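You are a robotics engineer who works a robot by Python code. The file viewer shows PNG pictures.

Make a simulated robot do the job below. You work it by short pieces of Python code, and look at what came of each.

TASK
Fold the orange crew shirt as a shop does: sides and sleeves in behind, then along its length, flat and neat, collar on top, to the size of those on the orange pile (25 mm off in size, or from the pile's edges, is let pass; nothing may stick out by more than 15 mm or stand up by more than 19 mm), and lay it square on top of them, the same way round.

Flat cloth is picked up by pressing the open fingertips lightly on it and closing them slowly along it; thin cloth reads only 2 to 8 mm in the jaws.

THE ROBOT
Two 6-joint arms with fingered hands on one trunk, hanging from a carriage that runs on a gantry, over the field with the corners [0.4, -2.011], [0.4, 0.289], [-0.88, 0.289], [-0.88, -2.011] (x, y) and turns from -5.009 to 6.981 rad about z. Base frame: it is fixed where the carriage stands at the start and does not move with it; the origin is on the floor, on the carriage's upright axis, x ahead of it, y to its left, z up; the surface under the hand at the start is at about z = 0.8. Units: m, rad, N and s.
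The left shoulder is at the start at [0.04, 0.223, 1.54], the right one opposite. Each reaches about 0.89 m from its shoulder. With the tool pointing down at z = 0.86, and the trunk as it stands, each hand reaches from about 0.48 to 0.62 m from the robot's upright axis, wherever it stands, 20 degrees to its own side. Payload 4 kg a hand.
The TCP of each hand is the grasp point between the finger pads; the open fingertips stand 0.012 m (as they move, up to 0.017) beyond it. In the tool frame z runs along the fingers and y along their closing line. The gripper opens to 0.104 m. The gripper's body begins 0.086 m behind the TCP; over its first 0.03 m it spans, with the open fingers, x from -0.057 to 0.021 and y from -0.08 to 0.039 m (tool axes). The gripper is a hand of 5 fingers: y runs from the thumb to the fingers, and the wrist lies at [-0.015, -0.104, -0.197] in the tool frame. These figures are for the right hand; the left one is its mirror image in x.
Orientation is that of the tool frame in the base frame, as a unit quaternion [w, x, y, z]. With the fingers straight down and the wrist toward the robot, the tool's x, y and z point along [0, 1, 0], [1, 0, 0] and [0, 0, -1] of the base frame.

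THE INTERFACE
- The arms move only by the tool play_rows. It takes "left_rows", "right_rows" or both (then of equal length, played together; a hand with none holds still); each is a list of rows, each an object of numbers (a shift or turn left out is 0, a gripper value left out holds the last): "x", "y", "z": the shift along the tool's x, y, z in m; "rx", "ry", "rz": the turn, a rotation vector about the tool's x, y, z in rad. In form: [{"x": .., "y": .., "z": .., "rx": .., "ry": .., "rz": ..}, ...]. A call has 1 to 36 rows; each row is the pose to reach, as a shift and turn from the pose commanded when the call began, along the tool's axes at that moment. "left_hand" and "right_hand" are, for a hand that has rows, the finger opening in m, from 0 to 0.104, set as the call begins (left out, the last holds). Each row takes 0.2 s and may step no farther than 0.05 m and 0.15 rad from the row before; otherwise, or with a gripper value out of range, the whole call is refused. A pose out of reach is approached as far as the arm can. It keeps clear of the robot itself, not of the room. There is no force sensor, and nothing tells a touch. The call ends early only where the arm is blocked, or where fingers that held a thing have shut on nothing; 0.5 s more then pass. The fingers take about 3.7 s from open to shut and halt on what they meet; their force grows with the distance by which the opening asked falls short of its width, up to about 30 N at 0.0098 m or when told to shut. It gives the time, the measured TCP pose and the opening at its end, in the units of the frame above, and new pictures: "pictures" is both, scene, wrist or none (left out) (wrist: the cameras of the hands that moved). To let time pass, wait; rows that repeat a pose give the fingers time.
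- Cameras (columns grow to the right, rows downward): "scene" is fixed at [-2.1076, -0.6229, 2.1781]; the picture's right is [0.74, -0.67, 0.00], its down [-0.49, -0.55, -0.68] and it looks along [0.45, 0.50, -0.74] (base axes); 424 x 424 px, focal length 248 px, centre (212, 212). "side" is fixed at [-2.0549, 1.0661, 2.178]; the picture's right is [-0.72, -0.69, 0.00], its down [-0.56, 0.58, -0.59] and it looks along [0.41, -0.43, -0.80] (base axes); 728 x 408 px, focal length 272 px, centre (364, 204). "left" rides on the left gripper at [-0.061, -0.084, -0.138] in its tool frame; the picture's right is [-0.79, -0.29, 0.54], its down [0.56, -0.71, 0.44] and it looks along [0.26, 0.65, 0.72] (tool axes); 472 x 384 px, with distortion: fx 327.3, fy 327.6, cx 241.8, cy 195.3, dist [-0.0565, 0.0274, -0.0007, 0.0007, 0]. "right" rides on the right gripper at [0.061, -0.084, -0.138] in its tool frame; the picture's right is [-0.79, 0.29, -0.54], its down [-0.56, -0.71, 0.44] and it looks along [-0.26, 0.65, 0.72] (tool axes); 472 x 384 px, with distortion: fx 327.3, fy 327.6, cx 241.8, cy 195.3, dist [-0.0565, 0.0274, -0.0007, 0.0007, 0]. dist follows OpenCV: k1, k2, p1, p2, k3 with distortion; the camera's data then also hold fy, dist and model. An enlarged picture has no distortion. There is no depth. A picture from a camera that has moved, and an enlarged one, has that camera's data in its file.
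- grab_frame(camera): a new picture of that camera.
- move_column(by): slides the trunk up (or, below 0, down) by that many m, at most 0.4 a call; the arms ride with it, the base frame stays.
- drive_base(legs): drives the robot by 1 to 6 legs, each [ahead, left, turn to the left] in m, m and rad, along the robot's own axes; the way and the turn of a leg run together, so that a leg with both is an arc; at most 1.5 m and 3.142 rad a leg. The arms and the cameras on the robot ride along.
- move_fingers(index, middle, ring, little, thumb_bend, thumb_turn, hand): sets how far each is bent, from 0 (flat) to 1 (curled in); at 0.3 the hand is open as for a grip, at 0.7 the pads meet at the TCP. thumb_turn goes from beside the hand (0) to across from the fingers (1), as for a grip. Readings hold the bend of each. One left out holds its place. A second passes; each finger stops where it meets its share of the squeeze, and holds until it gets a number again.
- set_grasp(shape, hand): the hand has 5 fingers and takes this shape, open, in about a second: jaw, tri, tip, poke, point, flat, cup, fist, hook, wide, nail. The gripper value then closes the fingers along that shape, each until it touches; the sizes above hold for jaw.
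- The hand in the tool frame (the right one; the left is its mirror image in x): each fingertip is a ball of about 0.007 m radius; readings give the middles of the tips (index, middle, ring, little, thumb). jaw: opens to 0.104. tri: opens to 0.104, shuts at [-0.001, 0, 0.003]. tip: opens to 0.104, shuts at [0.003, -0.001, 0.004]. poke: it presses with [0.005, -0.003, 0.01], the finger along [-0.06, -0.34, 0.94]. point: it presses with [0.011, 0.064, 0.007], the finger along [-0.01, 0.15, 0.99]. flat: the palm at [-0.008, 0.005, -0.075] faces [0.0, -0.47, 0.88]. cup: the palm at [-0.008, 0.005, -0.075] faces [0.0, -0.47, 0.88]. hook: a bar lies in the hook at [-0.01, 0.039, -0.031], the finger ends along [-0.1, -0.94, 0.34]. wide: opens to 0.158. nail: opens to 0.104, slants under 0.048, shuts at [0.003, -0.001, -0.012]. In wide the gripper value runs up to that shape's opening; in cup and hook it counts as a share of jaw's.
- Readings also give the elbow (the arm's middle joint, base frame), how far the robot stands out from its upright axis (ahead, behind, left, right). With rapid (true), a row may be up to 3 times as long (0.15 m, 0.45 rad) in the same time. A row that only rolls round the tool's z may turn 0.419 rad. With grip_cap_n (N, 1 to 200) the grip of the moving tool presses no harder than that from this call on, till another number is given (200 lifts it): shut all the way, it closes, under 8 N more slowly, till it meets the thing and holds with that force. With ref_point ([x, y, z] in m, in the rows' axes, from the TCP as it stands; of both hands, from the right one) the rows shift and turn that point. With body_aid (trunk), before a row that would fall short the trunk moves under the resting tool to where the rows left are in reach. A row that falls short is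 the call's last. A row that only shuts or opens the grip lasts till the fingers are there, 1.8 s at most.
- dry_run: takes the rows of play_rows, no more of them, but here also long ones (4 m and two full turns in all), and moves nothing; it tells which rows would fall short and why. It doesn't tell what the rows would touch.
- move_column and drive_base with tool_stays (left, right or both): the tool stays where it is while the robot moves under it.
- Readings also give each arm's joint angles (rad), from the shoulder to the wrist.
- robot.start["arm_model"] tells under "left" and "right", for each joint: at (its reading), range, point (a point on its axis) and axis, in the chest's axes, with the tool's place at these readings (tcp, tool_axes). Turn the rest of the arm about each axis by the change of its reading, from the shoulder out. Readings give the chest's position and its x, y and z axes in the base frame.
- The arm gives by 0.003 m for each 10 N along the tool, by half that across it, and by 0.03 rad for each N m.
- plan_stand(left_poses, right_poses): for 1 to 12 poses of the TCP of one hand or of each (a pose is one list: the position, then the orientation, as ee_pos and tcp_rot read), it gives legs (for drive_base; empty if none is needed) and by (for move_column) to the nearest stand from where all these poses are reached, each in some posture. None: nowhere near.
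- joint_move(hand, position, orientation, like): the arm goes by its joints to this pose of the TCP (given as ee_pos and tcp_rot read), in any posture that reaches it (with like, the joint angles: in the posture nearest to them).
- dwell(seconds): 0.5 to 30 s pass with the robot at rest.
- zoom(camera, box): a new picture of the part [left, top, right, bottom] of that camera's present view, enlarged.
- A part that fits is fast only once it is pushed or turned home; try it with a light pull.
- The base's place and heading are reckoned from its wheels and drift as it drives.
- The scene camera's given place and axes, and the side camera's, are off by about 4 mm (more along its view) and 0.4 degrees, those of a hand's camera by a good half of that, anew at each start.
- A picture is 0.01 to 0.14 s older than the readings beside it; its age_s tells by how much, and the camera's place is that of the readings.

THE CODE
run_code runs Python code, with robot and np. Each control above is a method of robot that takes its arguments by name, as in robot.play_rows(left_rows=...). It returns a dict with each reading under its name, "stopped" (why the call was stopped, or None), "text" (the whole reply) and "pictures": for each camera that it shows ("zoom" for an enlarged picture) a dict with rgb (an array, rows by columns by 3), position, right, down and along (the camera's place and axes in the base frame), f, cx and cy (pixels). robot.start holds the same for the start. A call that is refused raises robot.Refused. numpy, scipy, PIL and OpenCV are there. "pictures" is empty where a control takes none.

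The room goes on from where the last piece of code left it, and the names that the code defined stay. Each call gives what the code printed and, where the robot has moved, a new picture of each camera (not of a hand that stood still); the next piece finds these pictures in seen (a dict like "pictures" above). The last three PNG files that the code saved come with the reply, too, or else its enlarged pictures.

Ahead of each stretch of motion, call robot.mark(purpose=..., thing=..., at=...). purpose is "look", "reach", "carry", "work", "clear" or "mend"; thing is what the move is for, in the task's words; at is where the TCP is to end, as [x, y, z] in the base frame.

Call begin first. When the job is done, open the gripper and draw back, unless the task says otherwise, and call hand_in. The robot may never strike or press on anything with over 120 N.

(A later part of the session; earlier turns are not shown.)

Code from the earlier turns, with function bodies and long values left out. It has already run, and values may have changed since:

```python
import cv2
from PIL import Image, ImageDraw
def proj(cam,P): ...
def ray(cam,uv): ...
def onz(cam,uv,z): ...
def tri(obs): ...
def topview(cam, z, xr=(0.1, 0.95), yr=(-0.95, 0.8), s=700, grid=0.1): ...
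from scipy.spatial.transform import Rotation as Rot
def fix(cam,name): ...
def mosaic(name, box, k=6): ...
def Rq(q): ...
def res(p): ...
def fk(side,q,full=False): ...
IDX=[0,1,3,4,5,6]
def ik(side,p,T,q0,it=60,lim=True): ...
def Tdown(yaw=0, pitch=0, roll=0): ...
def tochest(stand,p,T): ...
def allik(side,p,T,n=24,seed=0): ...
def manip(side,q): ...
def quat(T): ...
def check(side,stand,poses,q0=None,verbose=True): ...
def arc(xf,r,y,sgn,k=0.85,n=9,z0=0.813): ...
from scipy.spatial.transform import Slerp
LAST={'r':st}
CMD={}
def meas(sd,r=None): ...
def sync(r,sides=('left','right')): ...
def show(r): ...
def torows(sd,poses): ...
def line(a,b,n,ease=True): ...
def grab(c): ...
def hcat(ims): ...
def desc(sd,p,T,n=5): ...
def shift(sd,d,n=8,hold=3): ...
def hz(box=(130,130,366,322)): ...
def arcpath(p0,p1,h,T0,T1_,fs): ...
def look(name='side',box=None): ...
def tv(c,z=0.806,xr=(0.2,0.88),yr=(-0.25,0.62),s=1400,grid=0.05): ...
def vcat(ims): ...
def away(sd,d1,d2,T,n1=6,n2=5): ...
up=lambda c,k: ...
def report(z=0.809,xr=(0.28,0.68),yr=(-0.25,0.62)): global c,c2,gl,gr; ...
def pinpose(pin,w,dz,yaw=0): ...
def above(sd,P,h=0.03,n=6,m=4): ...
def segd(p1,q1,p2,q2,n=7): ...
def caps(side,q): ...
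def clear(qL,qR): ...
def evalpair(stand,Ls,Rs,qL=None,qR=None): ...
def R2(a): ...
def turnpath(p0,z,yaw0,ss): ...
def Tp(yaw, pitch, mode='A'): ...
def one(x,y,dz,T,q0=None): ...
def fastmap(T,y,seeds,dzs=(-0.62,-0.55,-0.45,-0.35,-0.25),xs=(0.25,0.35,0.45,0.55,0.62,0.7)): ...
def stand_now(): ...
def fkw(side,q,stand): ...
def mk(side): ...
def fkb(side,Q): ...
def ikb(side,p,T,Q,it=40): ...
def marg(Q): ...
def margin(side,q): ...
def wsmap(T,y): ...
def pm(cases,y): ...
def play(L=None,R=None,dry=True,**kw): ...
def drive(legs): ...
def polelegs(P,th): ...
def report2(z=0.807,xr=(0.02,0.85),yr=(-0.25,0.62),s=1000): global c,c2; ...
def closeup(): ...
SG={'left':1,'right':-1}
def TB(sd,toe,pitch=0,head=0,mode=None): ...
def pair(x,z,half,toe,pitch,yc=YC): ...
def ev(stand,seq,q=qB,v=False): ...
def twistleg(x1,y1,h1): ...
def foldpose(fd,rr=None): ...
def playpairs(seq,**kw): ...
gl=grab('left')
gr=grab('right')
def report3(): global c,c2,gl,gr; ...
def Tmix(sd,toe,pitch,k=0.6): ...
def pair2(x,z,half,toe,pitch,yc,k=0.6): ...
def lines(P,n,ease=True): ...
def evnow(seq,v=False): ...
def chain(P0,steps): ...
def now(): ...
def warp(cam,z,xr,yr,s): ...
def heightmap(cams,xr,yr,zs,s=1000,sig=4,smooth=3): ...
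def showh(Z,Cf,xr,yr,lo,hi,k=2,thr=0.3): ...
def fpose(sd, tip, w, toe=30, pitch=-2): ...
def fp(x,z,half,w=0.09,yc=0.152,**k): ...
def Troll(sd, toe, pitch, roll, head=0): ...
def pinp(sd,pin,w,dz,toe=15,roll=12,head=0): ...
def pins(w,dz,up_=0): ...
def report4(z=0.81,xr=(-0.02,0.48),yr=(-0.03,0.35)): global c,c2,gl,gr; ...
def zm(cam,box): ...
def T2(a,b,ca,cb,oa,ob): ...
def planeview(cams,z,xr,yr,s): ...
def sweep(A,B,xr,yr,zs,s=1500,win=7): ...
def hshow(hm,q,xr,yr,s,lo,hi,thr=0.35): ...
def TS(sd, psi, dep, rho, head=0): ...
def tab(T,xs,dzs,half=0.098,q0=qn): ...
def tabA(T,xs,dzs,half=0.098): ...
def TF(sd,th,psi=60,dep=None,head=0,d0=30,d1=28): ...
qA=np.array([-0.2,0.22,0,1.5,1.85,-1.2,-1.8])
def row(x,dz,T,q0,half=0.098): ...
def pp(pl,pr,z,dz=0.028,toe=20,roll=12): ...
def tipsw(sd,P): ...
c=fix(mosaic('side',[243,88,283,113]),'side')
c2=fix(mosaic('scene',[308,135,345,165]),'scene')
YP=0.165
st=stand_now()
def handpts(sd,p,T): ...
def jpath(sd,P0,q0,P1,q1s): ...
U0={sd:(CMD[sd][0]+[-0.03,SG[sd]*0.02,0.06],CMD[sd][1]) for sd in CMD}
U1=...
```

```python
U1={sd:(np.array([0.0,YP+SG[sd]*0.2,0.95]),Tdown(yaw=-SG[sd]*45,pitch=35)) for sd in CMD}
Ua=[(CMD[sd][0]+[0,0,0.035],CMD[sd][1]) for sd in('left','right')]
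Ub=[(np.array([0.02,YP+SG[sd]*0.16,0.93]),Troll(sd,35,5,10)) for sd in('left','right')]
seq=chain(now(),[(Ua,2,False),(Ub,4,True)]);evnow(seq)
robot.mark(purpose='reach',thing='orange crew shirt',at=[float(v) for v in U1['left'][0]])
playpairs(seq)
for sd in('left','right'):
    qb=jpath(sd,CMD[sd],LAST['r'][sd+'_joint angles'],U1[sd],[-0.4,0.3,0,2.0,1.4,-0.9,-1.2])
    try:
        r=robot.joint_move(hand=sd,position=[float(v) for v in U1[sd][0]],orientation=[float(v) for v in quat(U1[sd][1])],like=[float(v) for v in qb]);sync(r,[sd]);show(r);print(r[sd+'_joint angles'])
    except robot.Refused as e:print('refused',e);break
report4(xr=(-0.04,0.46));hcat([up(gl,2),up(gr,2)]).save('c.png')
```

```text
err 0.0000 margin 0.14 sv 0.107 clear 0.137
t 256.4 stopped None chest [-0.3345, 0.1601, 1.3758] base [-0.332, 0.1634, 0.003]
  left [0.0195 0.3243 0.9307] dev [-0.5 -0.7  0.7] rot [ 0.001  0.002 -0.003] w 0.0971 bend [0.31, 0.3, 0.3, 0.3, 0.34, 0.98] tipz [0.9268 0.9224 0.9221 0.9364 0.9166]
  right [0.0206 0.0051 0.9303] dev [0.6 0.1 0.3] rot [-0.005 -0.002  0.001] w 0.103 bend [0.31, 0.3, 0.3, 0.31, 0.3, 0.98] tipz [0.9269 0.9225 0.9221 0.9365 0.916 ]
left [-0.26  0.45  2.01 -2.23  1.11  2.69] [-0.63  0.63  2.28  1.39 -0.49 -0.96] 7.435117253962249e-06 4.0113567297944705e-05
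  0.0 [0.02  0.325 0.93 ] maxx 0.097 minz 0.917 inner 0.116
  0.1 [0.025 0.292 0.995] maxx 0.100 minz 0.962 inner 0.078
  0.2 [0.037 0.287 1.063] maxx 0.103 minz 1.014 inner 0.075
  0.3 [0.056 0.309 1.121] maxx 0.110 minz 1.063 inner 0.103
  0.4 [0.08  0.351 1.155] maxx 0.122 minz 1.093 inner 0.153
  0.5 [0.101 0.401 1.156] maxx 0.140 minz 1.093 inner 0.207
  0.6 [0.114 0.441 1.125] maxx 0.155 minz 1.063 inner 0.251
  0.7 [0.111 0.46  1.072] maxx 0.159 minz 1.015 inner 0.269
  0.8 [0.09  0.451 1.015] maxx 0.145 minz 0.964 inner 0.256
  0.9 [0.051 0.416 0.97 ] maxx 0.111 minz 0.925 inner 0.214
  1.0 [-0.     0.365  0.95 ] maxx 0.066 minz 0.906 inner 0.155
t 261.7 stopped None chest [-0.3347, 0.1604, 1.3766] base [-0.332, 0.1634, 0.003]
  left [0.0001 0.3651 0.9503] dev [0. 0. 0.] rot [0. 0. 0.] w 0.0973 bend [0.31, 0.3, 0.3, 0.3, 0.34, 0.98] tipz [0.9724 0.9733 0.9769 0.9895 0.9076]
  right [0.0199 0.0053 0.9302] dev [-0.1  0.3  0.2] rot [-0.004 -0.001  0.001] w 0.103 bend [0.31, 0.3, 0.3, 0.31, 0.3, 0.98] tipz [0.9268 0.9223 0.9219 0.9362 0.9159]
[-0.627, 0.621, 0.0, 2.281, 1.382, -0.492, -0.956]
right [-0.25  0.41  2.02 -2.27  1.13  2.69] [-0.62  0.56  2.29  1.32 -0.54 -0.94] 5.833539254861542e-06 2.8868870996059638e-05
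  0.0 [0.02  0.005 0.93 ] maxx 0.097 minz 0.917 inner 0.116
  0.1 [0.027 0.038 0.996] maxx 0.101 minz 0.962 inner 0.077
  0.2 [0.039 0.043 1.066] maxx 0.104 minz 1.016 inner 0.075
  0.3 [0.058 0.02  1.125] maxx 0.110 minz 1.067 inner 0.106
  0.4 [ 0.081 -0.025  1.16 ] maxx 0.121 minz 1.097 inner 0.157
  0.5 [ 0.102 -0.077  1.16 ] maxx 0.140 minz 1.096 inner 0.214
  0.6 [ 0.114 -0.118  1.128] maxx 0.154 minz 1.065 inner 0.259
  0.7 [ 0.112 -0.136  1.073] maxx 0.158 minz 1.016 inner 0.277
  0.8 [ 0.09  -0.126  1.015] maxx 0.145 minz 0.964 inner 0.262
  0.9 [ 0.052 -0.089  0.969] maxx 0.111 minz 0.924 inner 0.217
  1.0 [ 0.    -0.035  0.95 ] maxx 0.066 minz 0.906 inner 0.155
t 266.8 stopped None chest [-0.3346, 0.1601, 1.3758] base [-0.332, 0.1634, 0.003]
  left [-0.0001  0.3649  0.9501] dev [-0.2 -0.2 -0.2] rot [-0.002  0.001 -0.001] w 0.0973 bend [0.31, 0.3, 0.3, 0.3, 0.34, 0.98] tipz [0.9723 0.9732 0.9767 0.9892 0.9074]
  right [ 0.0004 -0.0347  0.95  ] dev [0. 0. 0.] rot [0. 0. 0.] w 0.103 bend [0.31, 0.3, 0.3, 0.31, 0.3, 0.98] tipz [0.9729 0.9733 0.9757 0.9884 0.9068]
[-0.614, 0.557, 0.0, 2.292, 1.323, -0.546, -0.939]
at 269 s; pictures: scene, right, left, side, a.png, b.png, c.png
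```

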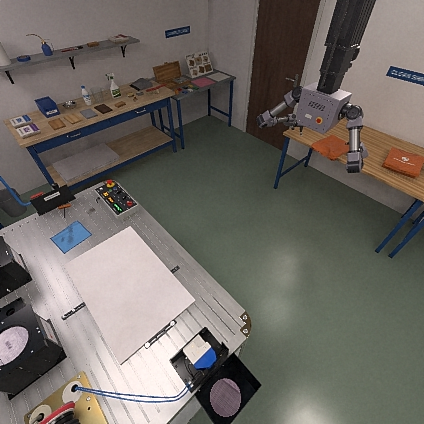

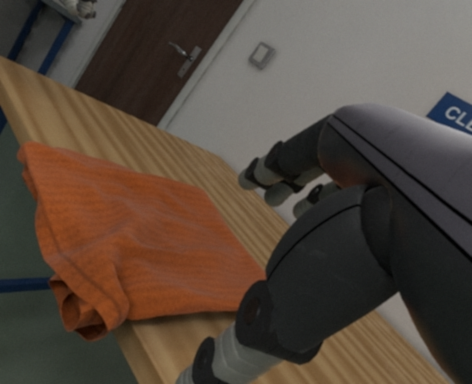

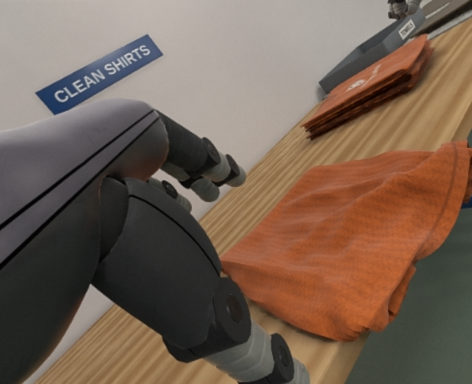

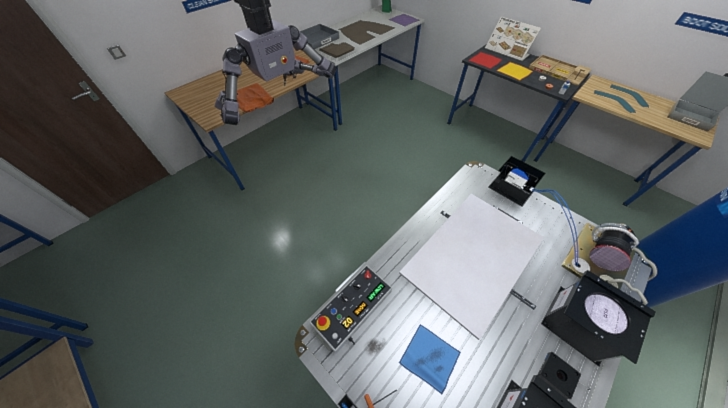

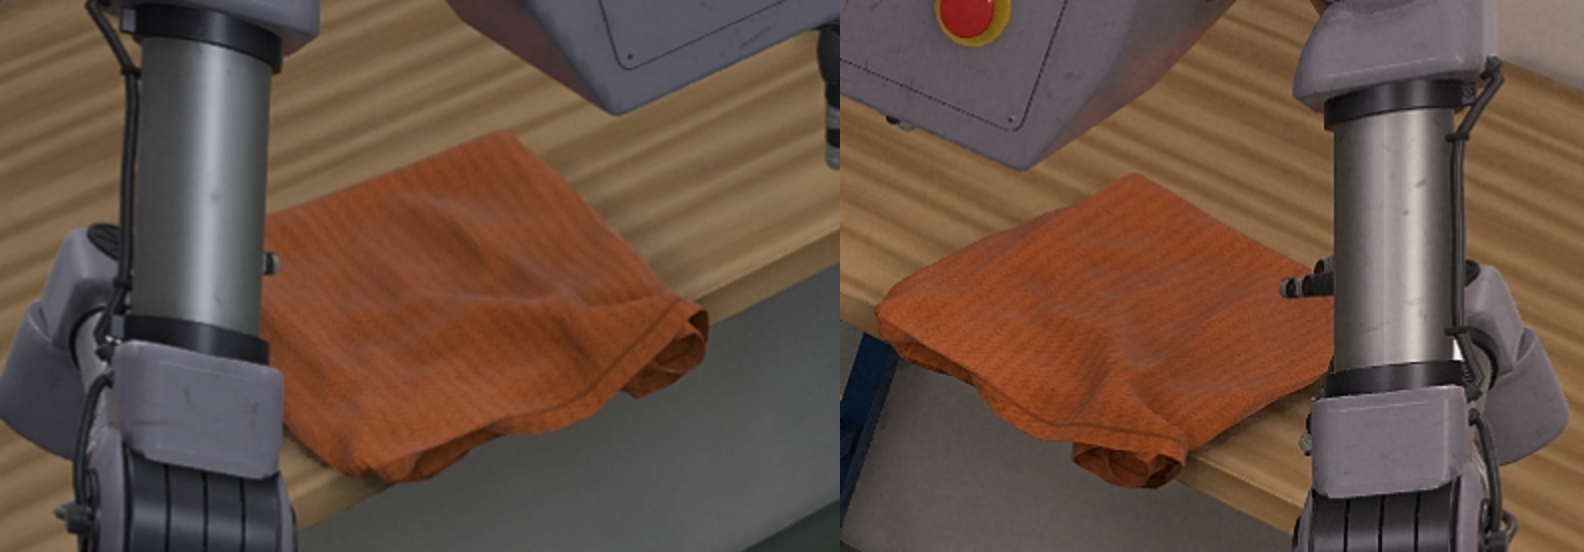

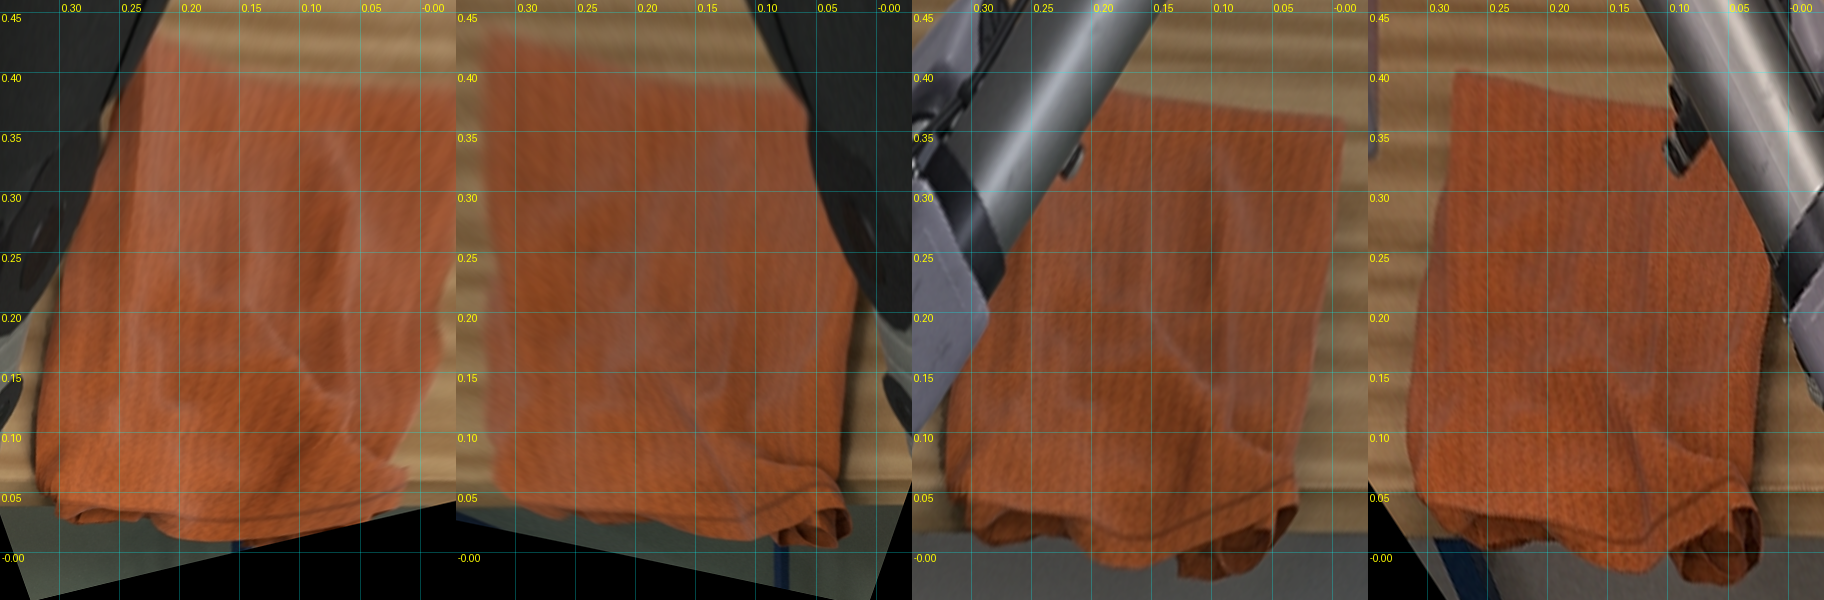

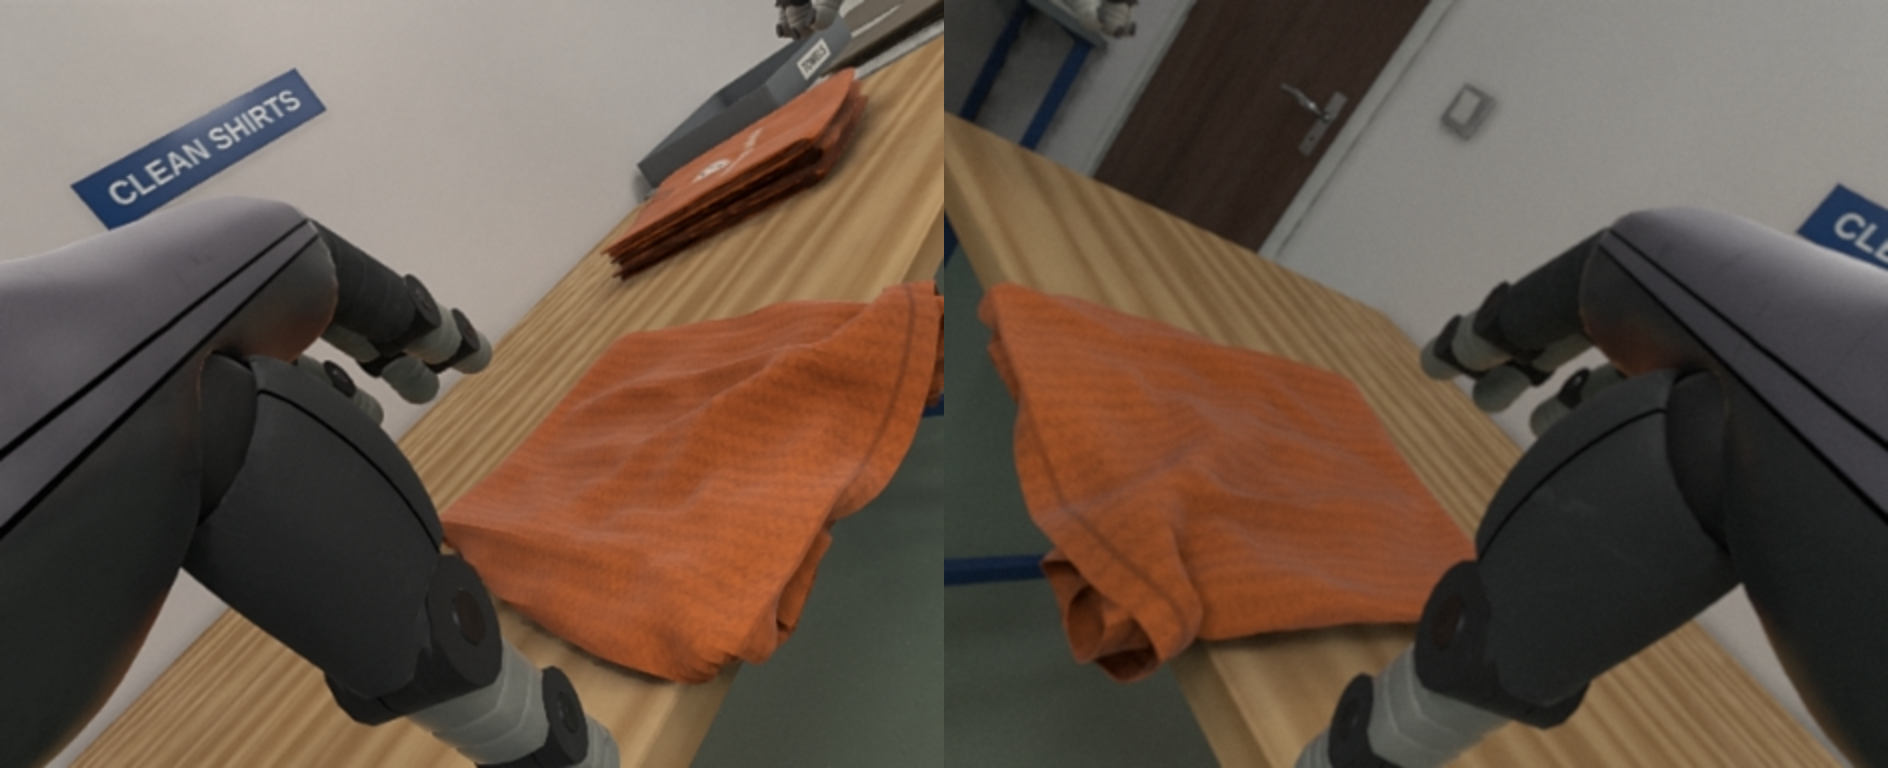

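```python
def bythumb(sd,th,w,T):
    # TCP pose with the middle of the thumb tip at th for opening w
    return (np.array(th,float)-T@np.array([0,-(w/2+0.008),0.0025]),T)
YP=0.177
G0=[bythumb(sd,[0.025,YP+SG[sd]*0.185,0.757],0.104,TF(sd,0)) for sd in('left','right')]
Gm=[(G0[i][0]+[-0.02,SG[sd]*0.015,0.06],Slerp([0,1],Rot.from_matrix([CMD[sd][1],G0[i][1]]))(0.65).as_matrix()) for i,sd in enumerate(('left','right'))]
seq=chain(now(),[(Gm,4,False),(G0,4,True)]);evnow(seq,True)
for s_ in seq:
    H=handpts('left',*s_[0]);m=H[:,2]<0.83;print(H[m,0].max().round(3) if m.any() else None,end=' ')
robot.mark(purpose='reach',thing='orange crew shirt',at=[float(v) for v in G0[0][0]])
playpairs(seq,lh=0.104,rh=0.104)
gl=grab('left');gr=grab('right');hcat([up(gl,2),up(gr,2)]).save('c.png');print(gl['position'],gr['position'])
```

```text
[0.005 0.362 0.93 ] e0.000 m0.36 s0.044 [-0.57  0.64  2.15  1.74 -0.52 -1.28] [-0.42  0.59  1.13]
[0.01  0.359 0.91 ] e0.000 m0.52 s0.056 [-0.5   0.61  2.    2.   -0.62 -1.56] [-0.4   0.58  1.11]
[0.014 0.356 0.89 ] e0.000 m0.68 s0.077 [-0.43  0.56  1.83  2.15 -0.77 -1.74] [-0.39  0.56  1.1 ]
[0.019 0.353 0.87 ] e0.000 m0.63 s0.094 [-0.34  0.5   1.65  2.23 -0.94 -1.88] [-0.37  0.55  1.08]
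[0.023 0.35  0.858] e0.000 m0.62 s0.095 [-0.29  0.46  1.55  2.24 -1.02 -1.93] [-0.35  0.54  1.07]
[0.029 0.345 0.84 ] e0.000 m0.60 s0.091 [-0.21  0.42  1.39  2.25 -1.14 -2.01] [-0.33  0.52  1.06]
[0.035 0.341 0.822] e0.000 m0.56 s0.081 [-0.12  0.37  1.2   2.25 -1.26 -2.09] [-0.3   0.51  1.05]
[0.039 0.338 0.81 ] e0.000 m0.53 s0.070 [-0.04  0.35  1.04  2.25 -1.36 -2.15] [-0.28  0.5   1.05]
err 0.0001 margin 0.34 sv 0.044 clear 0.247
None None None -0.002 0.003 0.012 0.02 0.025 t 272.8 stopped None chest [-0.3349, 0.1601, 1.3758] base [-0.332, 0.1634, 0.003]
  left [0.039  0.3372 0.8099] dev [ 0.1 -0.7 -0.3] rot [-0.003 -0.007  0.001] w 0.0973 bend [0.31, 0.3, 0.3, 0.3, 0.34, 0.98] tipz [0.8499 0.852  0.8549 0.86   0.7502]
  right [0.0385 0.0163 0.81  ] dev [-0.4  0.2 -0.2] rot [ 0.002 -0.006 -0.005] w 0.103 bend [0.31, 0.3, 0.3, 0.31, 0.3, 0.98] tipz [0.8509 0.8523 0.8537 0.8587 0.7496]
[-0.0946  0.4472  0.8052] [-0.0946 -0.0931  0.8069]
at 274 s; pictures: scene, right, left, side, c.png
```

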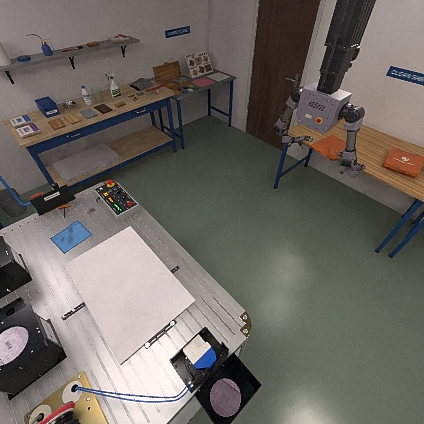

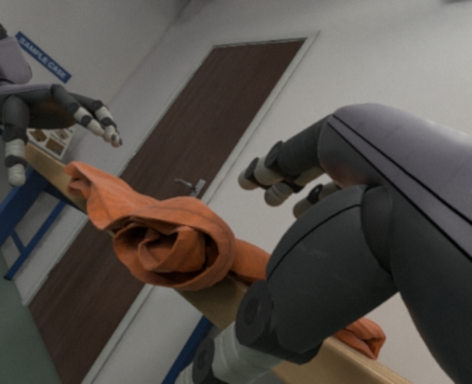

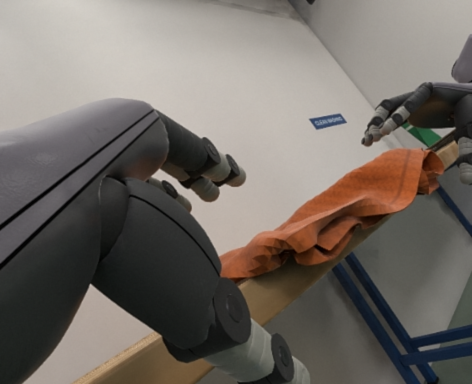

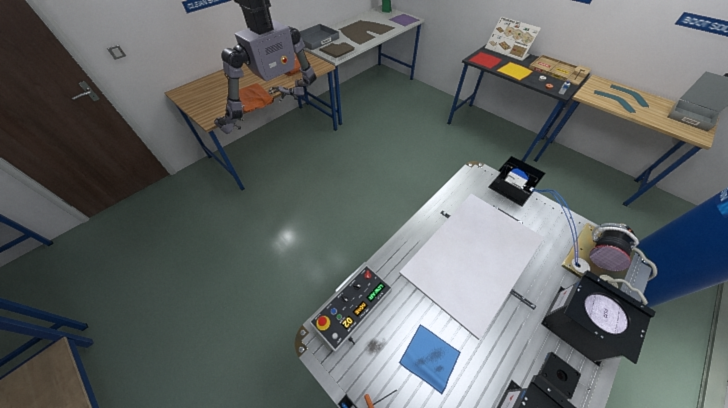

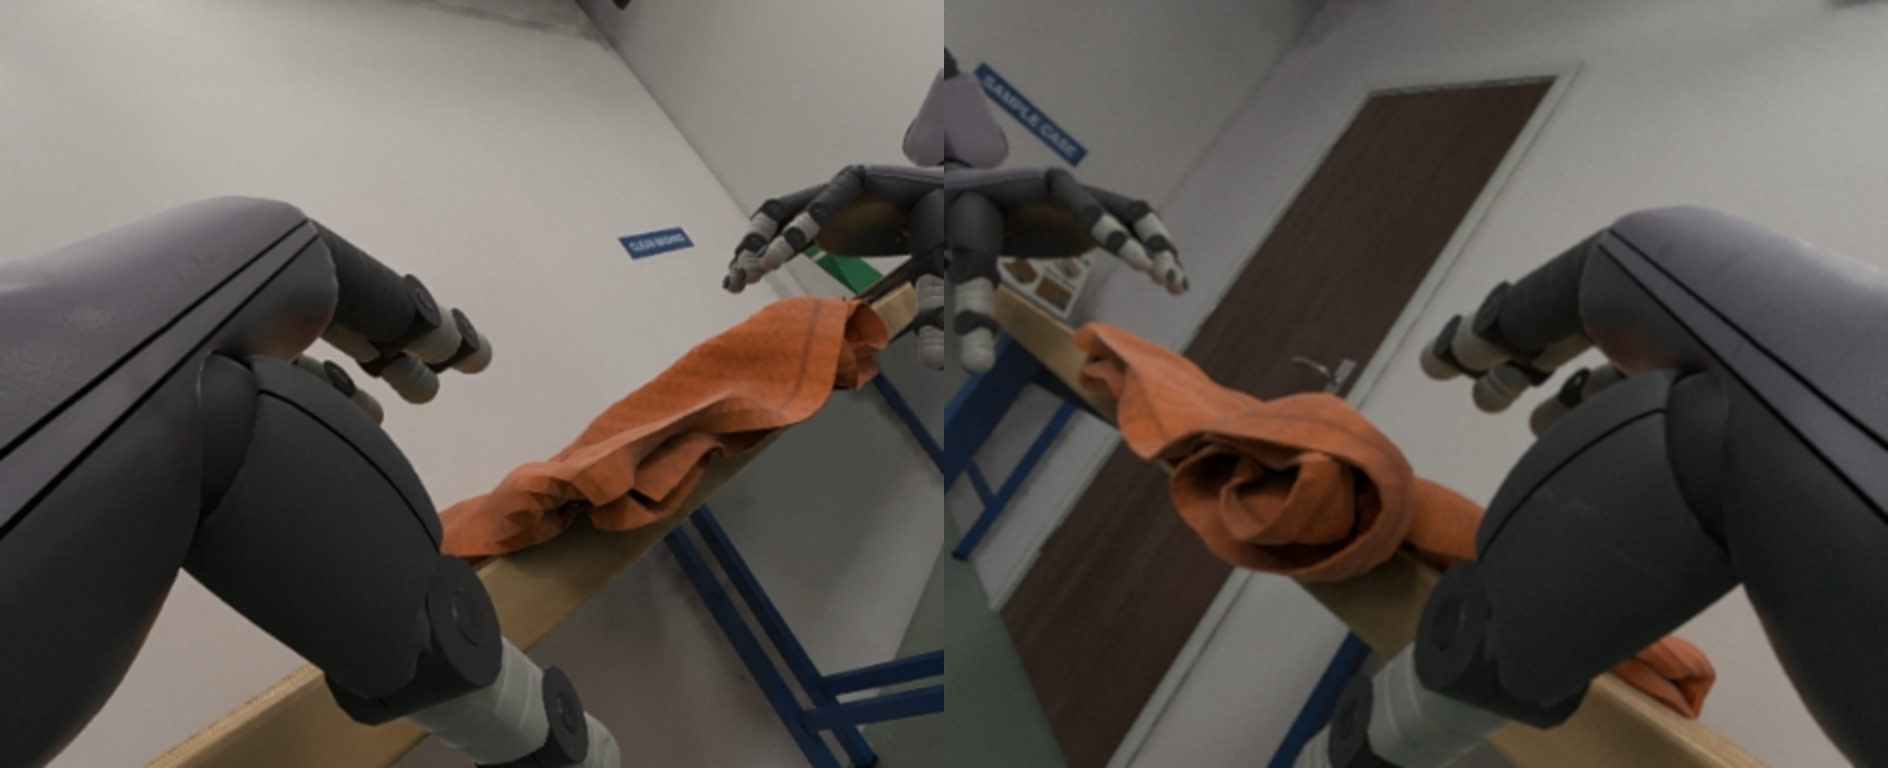

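```python
def level(cams,target,fov=0.5,W=1800,H=600):
    pos=cams[0]['position'];a=np.array(target)-pos;a/=np.linalg.norm(a);rt=np.cross(a,[0,0,1.]);rt/=np.linalg.norm(rt);dn=np.cross(a,rt);f=W/fov
    V=dict(position=pos,along=a,right=rt,down=dn,f=f,cx=W/2,cy=H/2)
    u,v=np.meshgrid(np.arange(W)+.5,np.arange(H)+.5);P=pos+a+((u-W/2)/f)[...,None]*rt+((v-H/2)/f)[...,None]*dn
    out=np.zeros((H,W,3),'f4');wt=np.zeros((H,W),'f4')
    for cam in cams:
        uv,dep=proj(cam,P);h,w=cam['rgb'].shape[:2]
        m=np.clip(np.minimum(np.minimum(uv[...,0],w-uv[...,0]),np.minimum(uv[...,1],h-uv[...,1]))/20,0,1).astype('f4')*(cam['f']/327)**4
        im=cv2.remap(cam['rgb'],(uv[...,0]-.5).astype('f4'),(uv[...,1]-.5).astype('f4'),cv2.INTER_CUBIC).astype('f4');out+=im*m[...,None];wt+=m
    V['rgb']=(255*(out/np.maximum(wt,1e-6)[...,None]/255).clip(0,1)**0.75).astype('u1');return V
def drawedge(V,ys):
    im=Image.fromarray(V['rgb']);D=ImageDraw.Draw(im)
    for y in ys:
        u,v=proj(V,np.array([0.068,y,0.8]))[0];D.ellipse([u-3,v-3,u+3,v+3],fill=(0,255,255));D.text((u-10,v+6),'%.2f'%y,fill=(0,255,255))
    return im
ZL=[gl]+[zm('left',b) for b in ([215,200,335,298],[290,170,410,268],[350,130,470,228])]
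ZR=[gr]+[zm('right',b) for b in ([50,150,170,248],[100,190,220,298],[160,200,280,298])]
VL=level(ZL,[0.05,0.22,0.805],0.8);VR=level(ZR,[0.05,0.09,0.805],0.8)
vcat([drawedge(VL,np.arange(0.02,0.35,0.02)),drawedge(VR,np.arange(0.0,0.33,0.02))]).save('a.png')
```

```text
at 279 s; pictures: a.png
```

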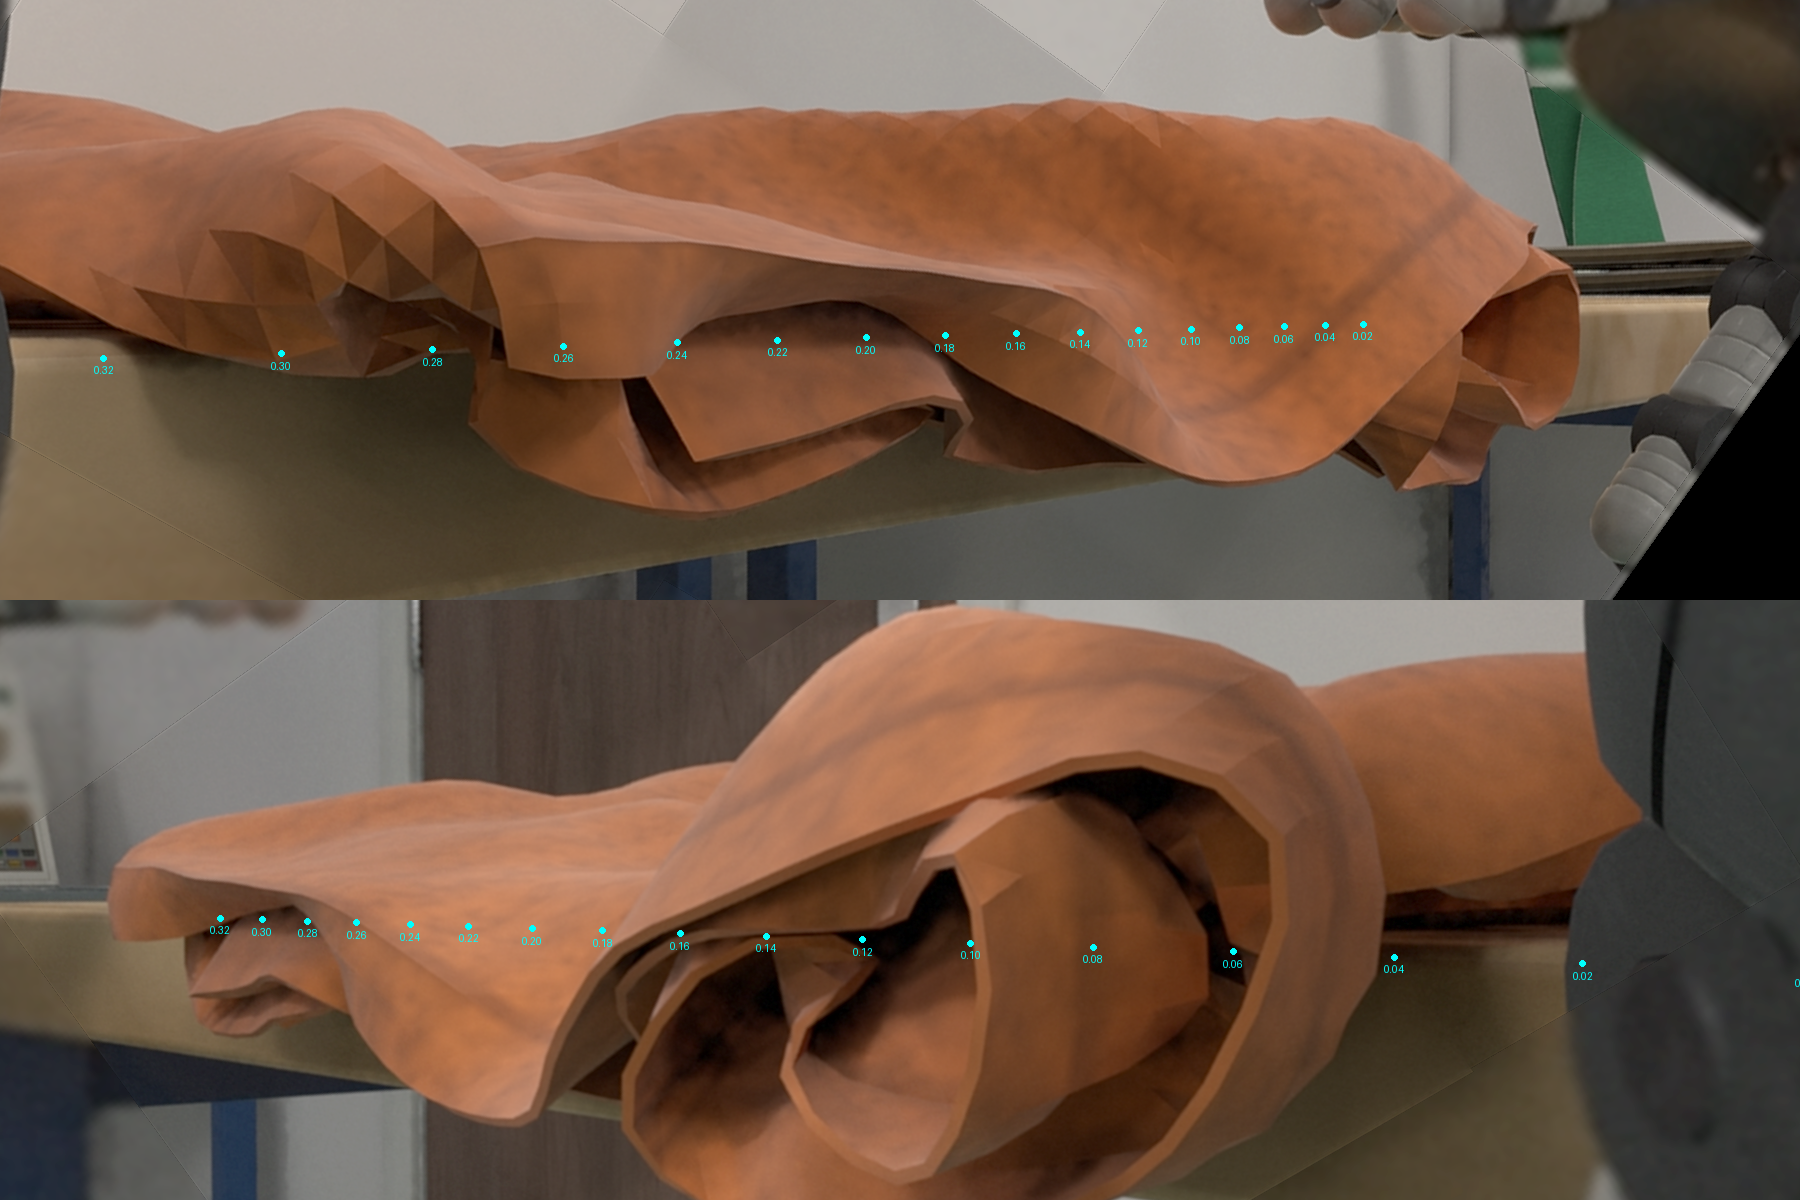

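```python
ZL+=[zm('left',b) for b in ([325,195,405,260],[280,220,360,285])]
ZR+=[zm('right',b) for b in ([100,230,190,303],[170,235,260,308],[70,190,150,255])]
VL=level(ZL,[0.055,0.2,0.795],0.42,1800,600);VR=level(ZR,[0.05,0.085,0.795],0.75,1800,800)
vcat([drawedge(VL,np.arange(0.02,0.35,0.02)),drawedge(VR,np.arange(0.0,0.33,0.02))]).save('a.png')
c=fix(mosaic('side',[236,88,276,113]),'side');c2=fix(mosaic('scene',[310,135,347,165]),'scene')
hcat([up(c,4),up(c2,4)]).save('b.png')
```

```text
at 286 s; pictures: a.png, b.png
```

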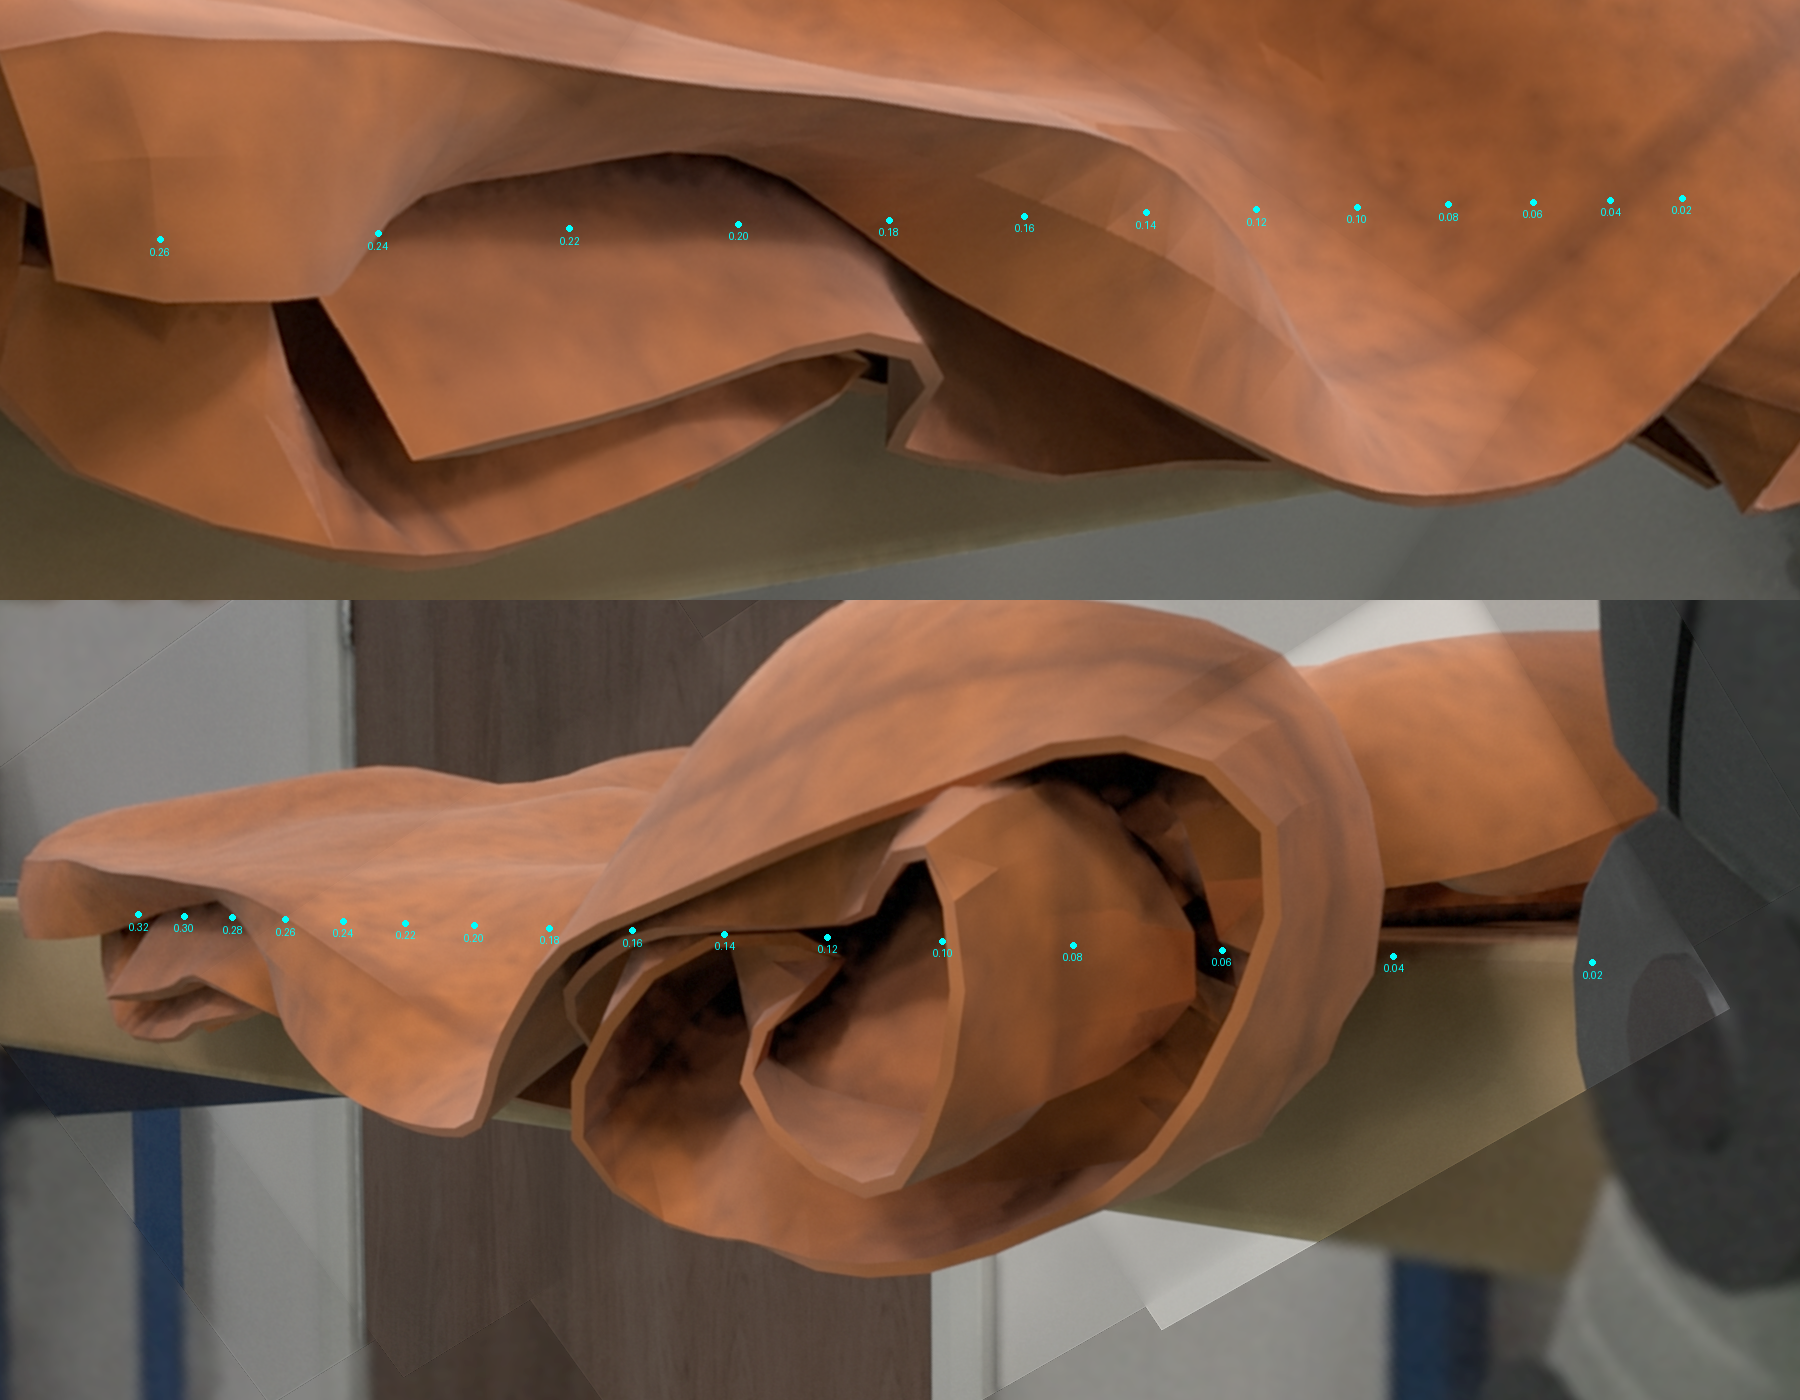

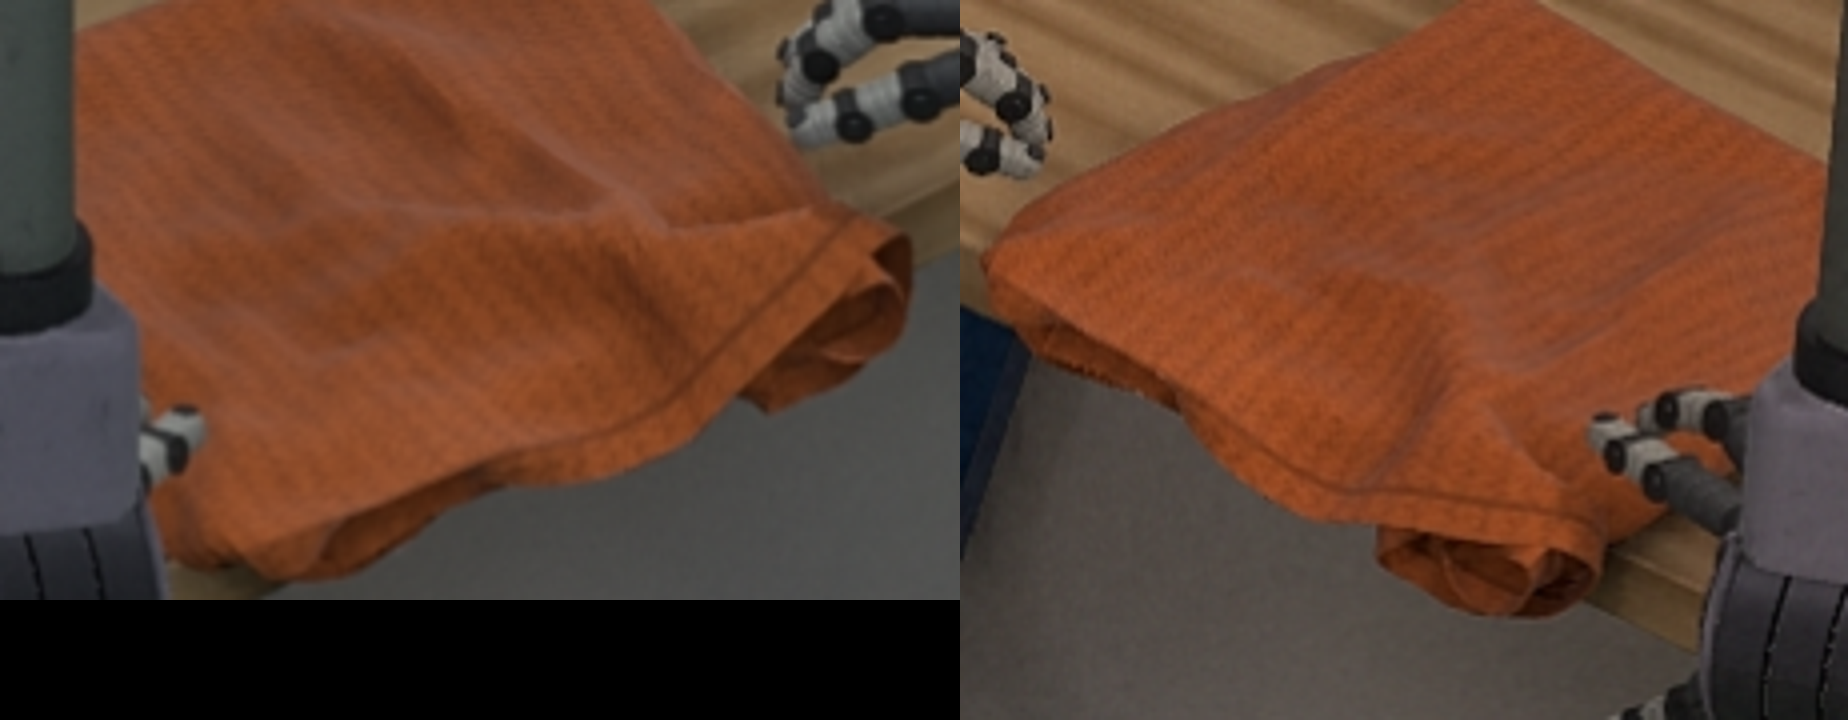

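```python
TH={'left':np.array([0.054,0.282,0.757]),'right':np.array([0.053,0.057,0.757])}
G1=[bythumb(sd,TH[sd],0.104,TF(sd,0)) for sd in('left','right')]
Ga=[bythumb(sd,TH[sd]+[-0.004,SG[sd]*0.035,0],0.104,TF(sd,0)) for sd in('left','right')]
seq=chain(now(),[(Ga,2,False),(G1,3,True)])
def closing(TH,zend,n=19,w0=0.104,wend=0.004,rise=12):
    out=[]
    for i in range(1,n+1):
        w=max(wend,w0-0.028*max(0,0.2*i-0.05));s=min(1,i/rise);s=s*s*(3-2*s)
        out.append([bythumb(sd,[TH[sd][0],TH[sd][1],TH[sd][2]+(zend-TH[sd][2])*s],w,TF(sd,0)) for sd in('left','right')])
    return out
seqc=closing(TH,0.808)
evnow(seq+seqc)
print([s_[0][0].round(3).tolist() for s_ in seqc[::3]])
robot.mark(purpose='mend',thing='orange crew shirt, hem corners',at=[float(v) for v in seqc[-1][0][0]])
playpairs(seq)
gl=grab('left');gr=grab('right');hcat([up(gl,2),up(gr,2)]).save('c.png')
```

```text
err 0.0001 margin 0.34 sv 0.069 clear 0.102
[[0.067, 0.259, 0.809], [0.065, 0.262, 0.814], [0.063, 0.266, 0.826], [0.061, 0.27, 0.834], [0.059, 0.273, 0.83], [0.057, 0.277, 0.823], [0.055, 0.28, 0.818]]
t 288.4 stopped None chest [-0.3348, 0.1601, 1.3758] base [-0.332, 0.1634, 0.003]
  left [0.0675 0.2578 0.8099] dev [-0.4 -0.1 -0.3] rot [ 0.    -0.004 -0.   ] w 0.0973 bend [0.31, 0.3, 0.3, 0.3, 0.34, 0.98] tipz [0.8498 0.8518 0.8548 0.86   0.7504]
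  right [0.067  0.0812 0.8106] dev [0.1 0.1 0.4] rot [-0.002 -0.004 -0.003] w 0.103 bend [0.31, 0.3, 0.3, 0.31, 0.3, 0.98] tipz [0.8513 0.8528 0.8542 0.8592 0.7503]
at 290 s; pictures: scene, right, left, side, c.png
```

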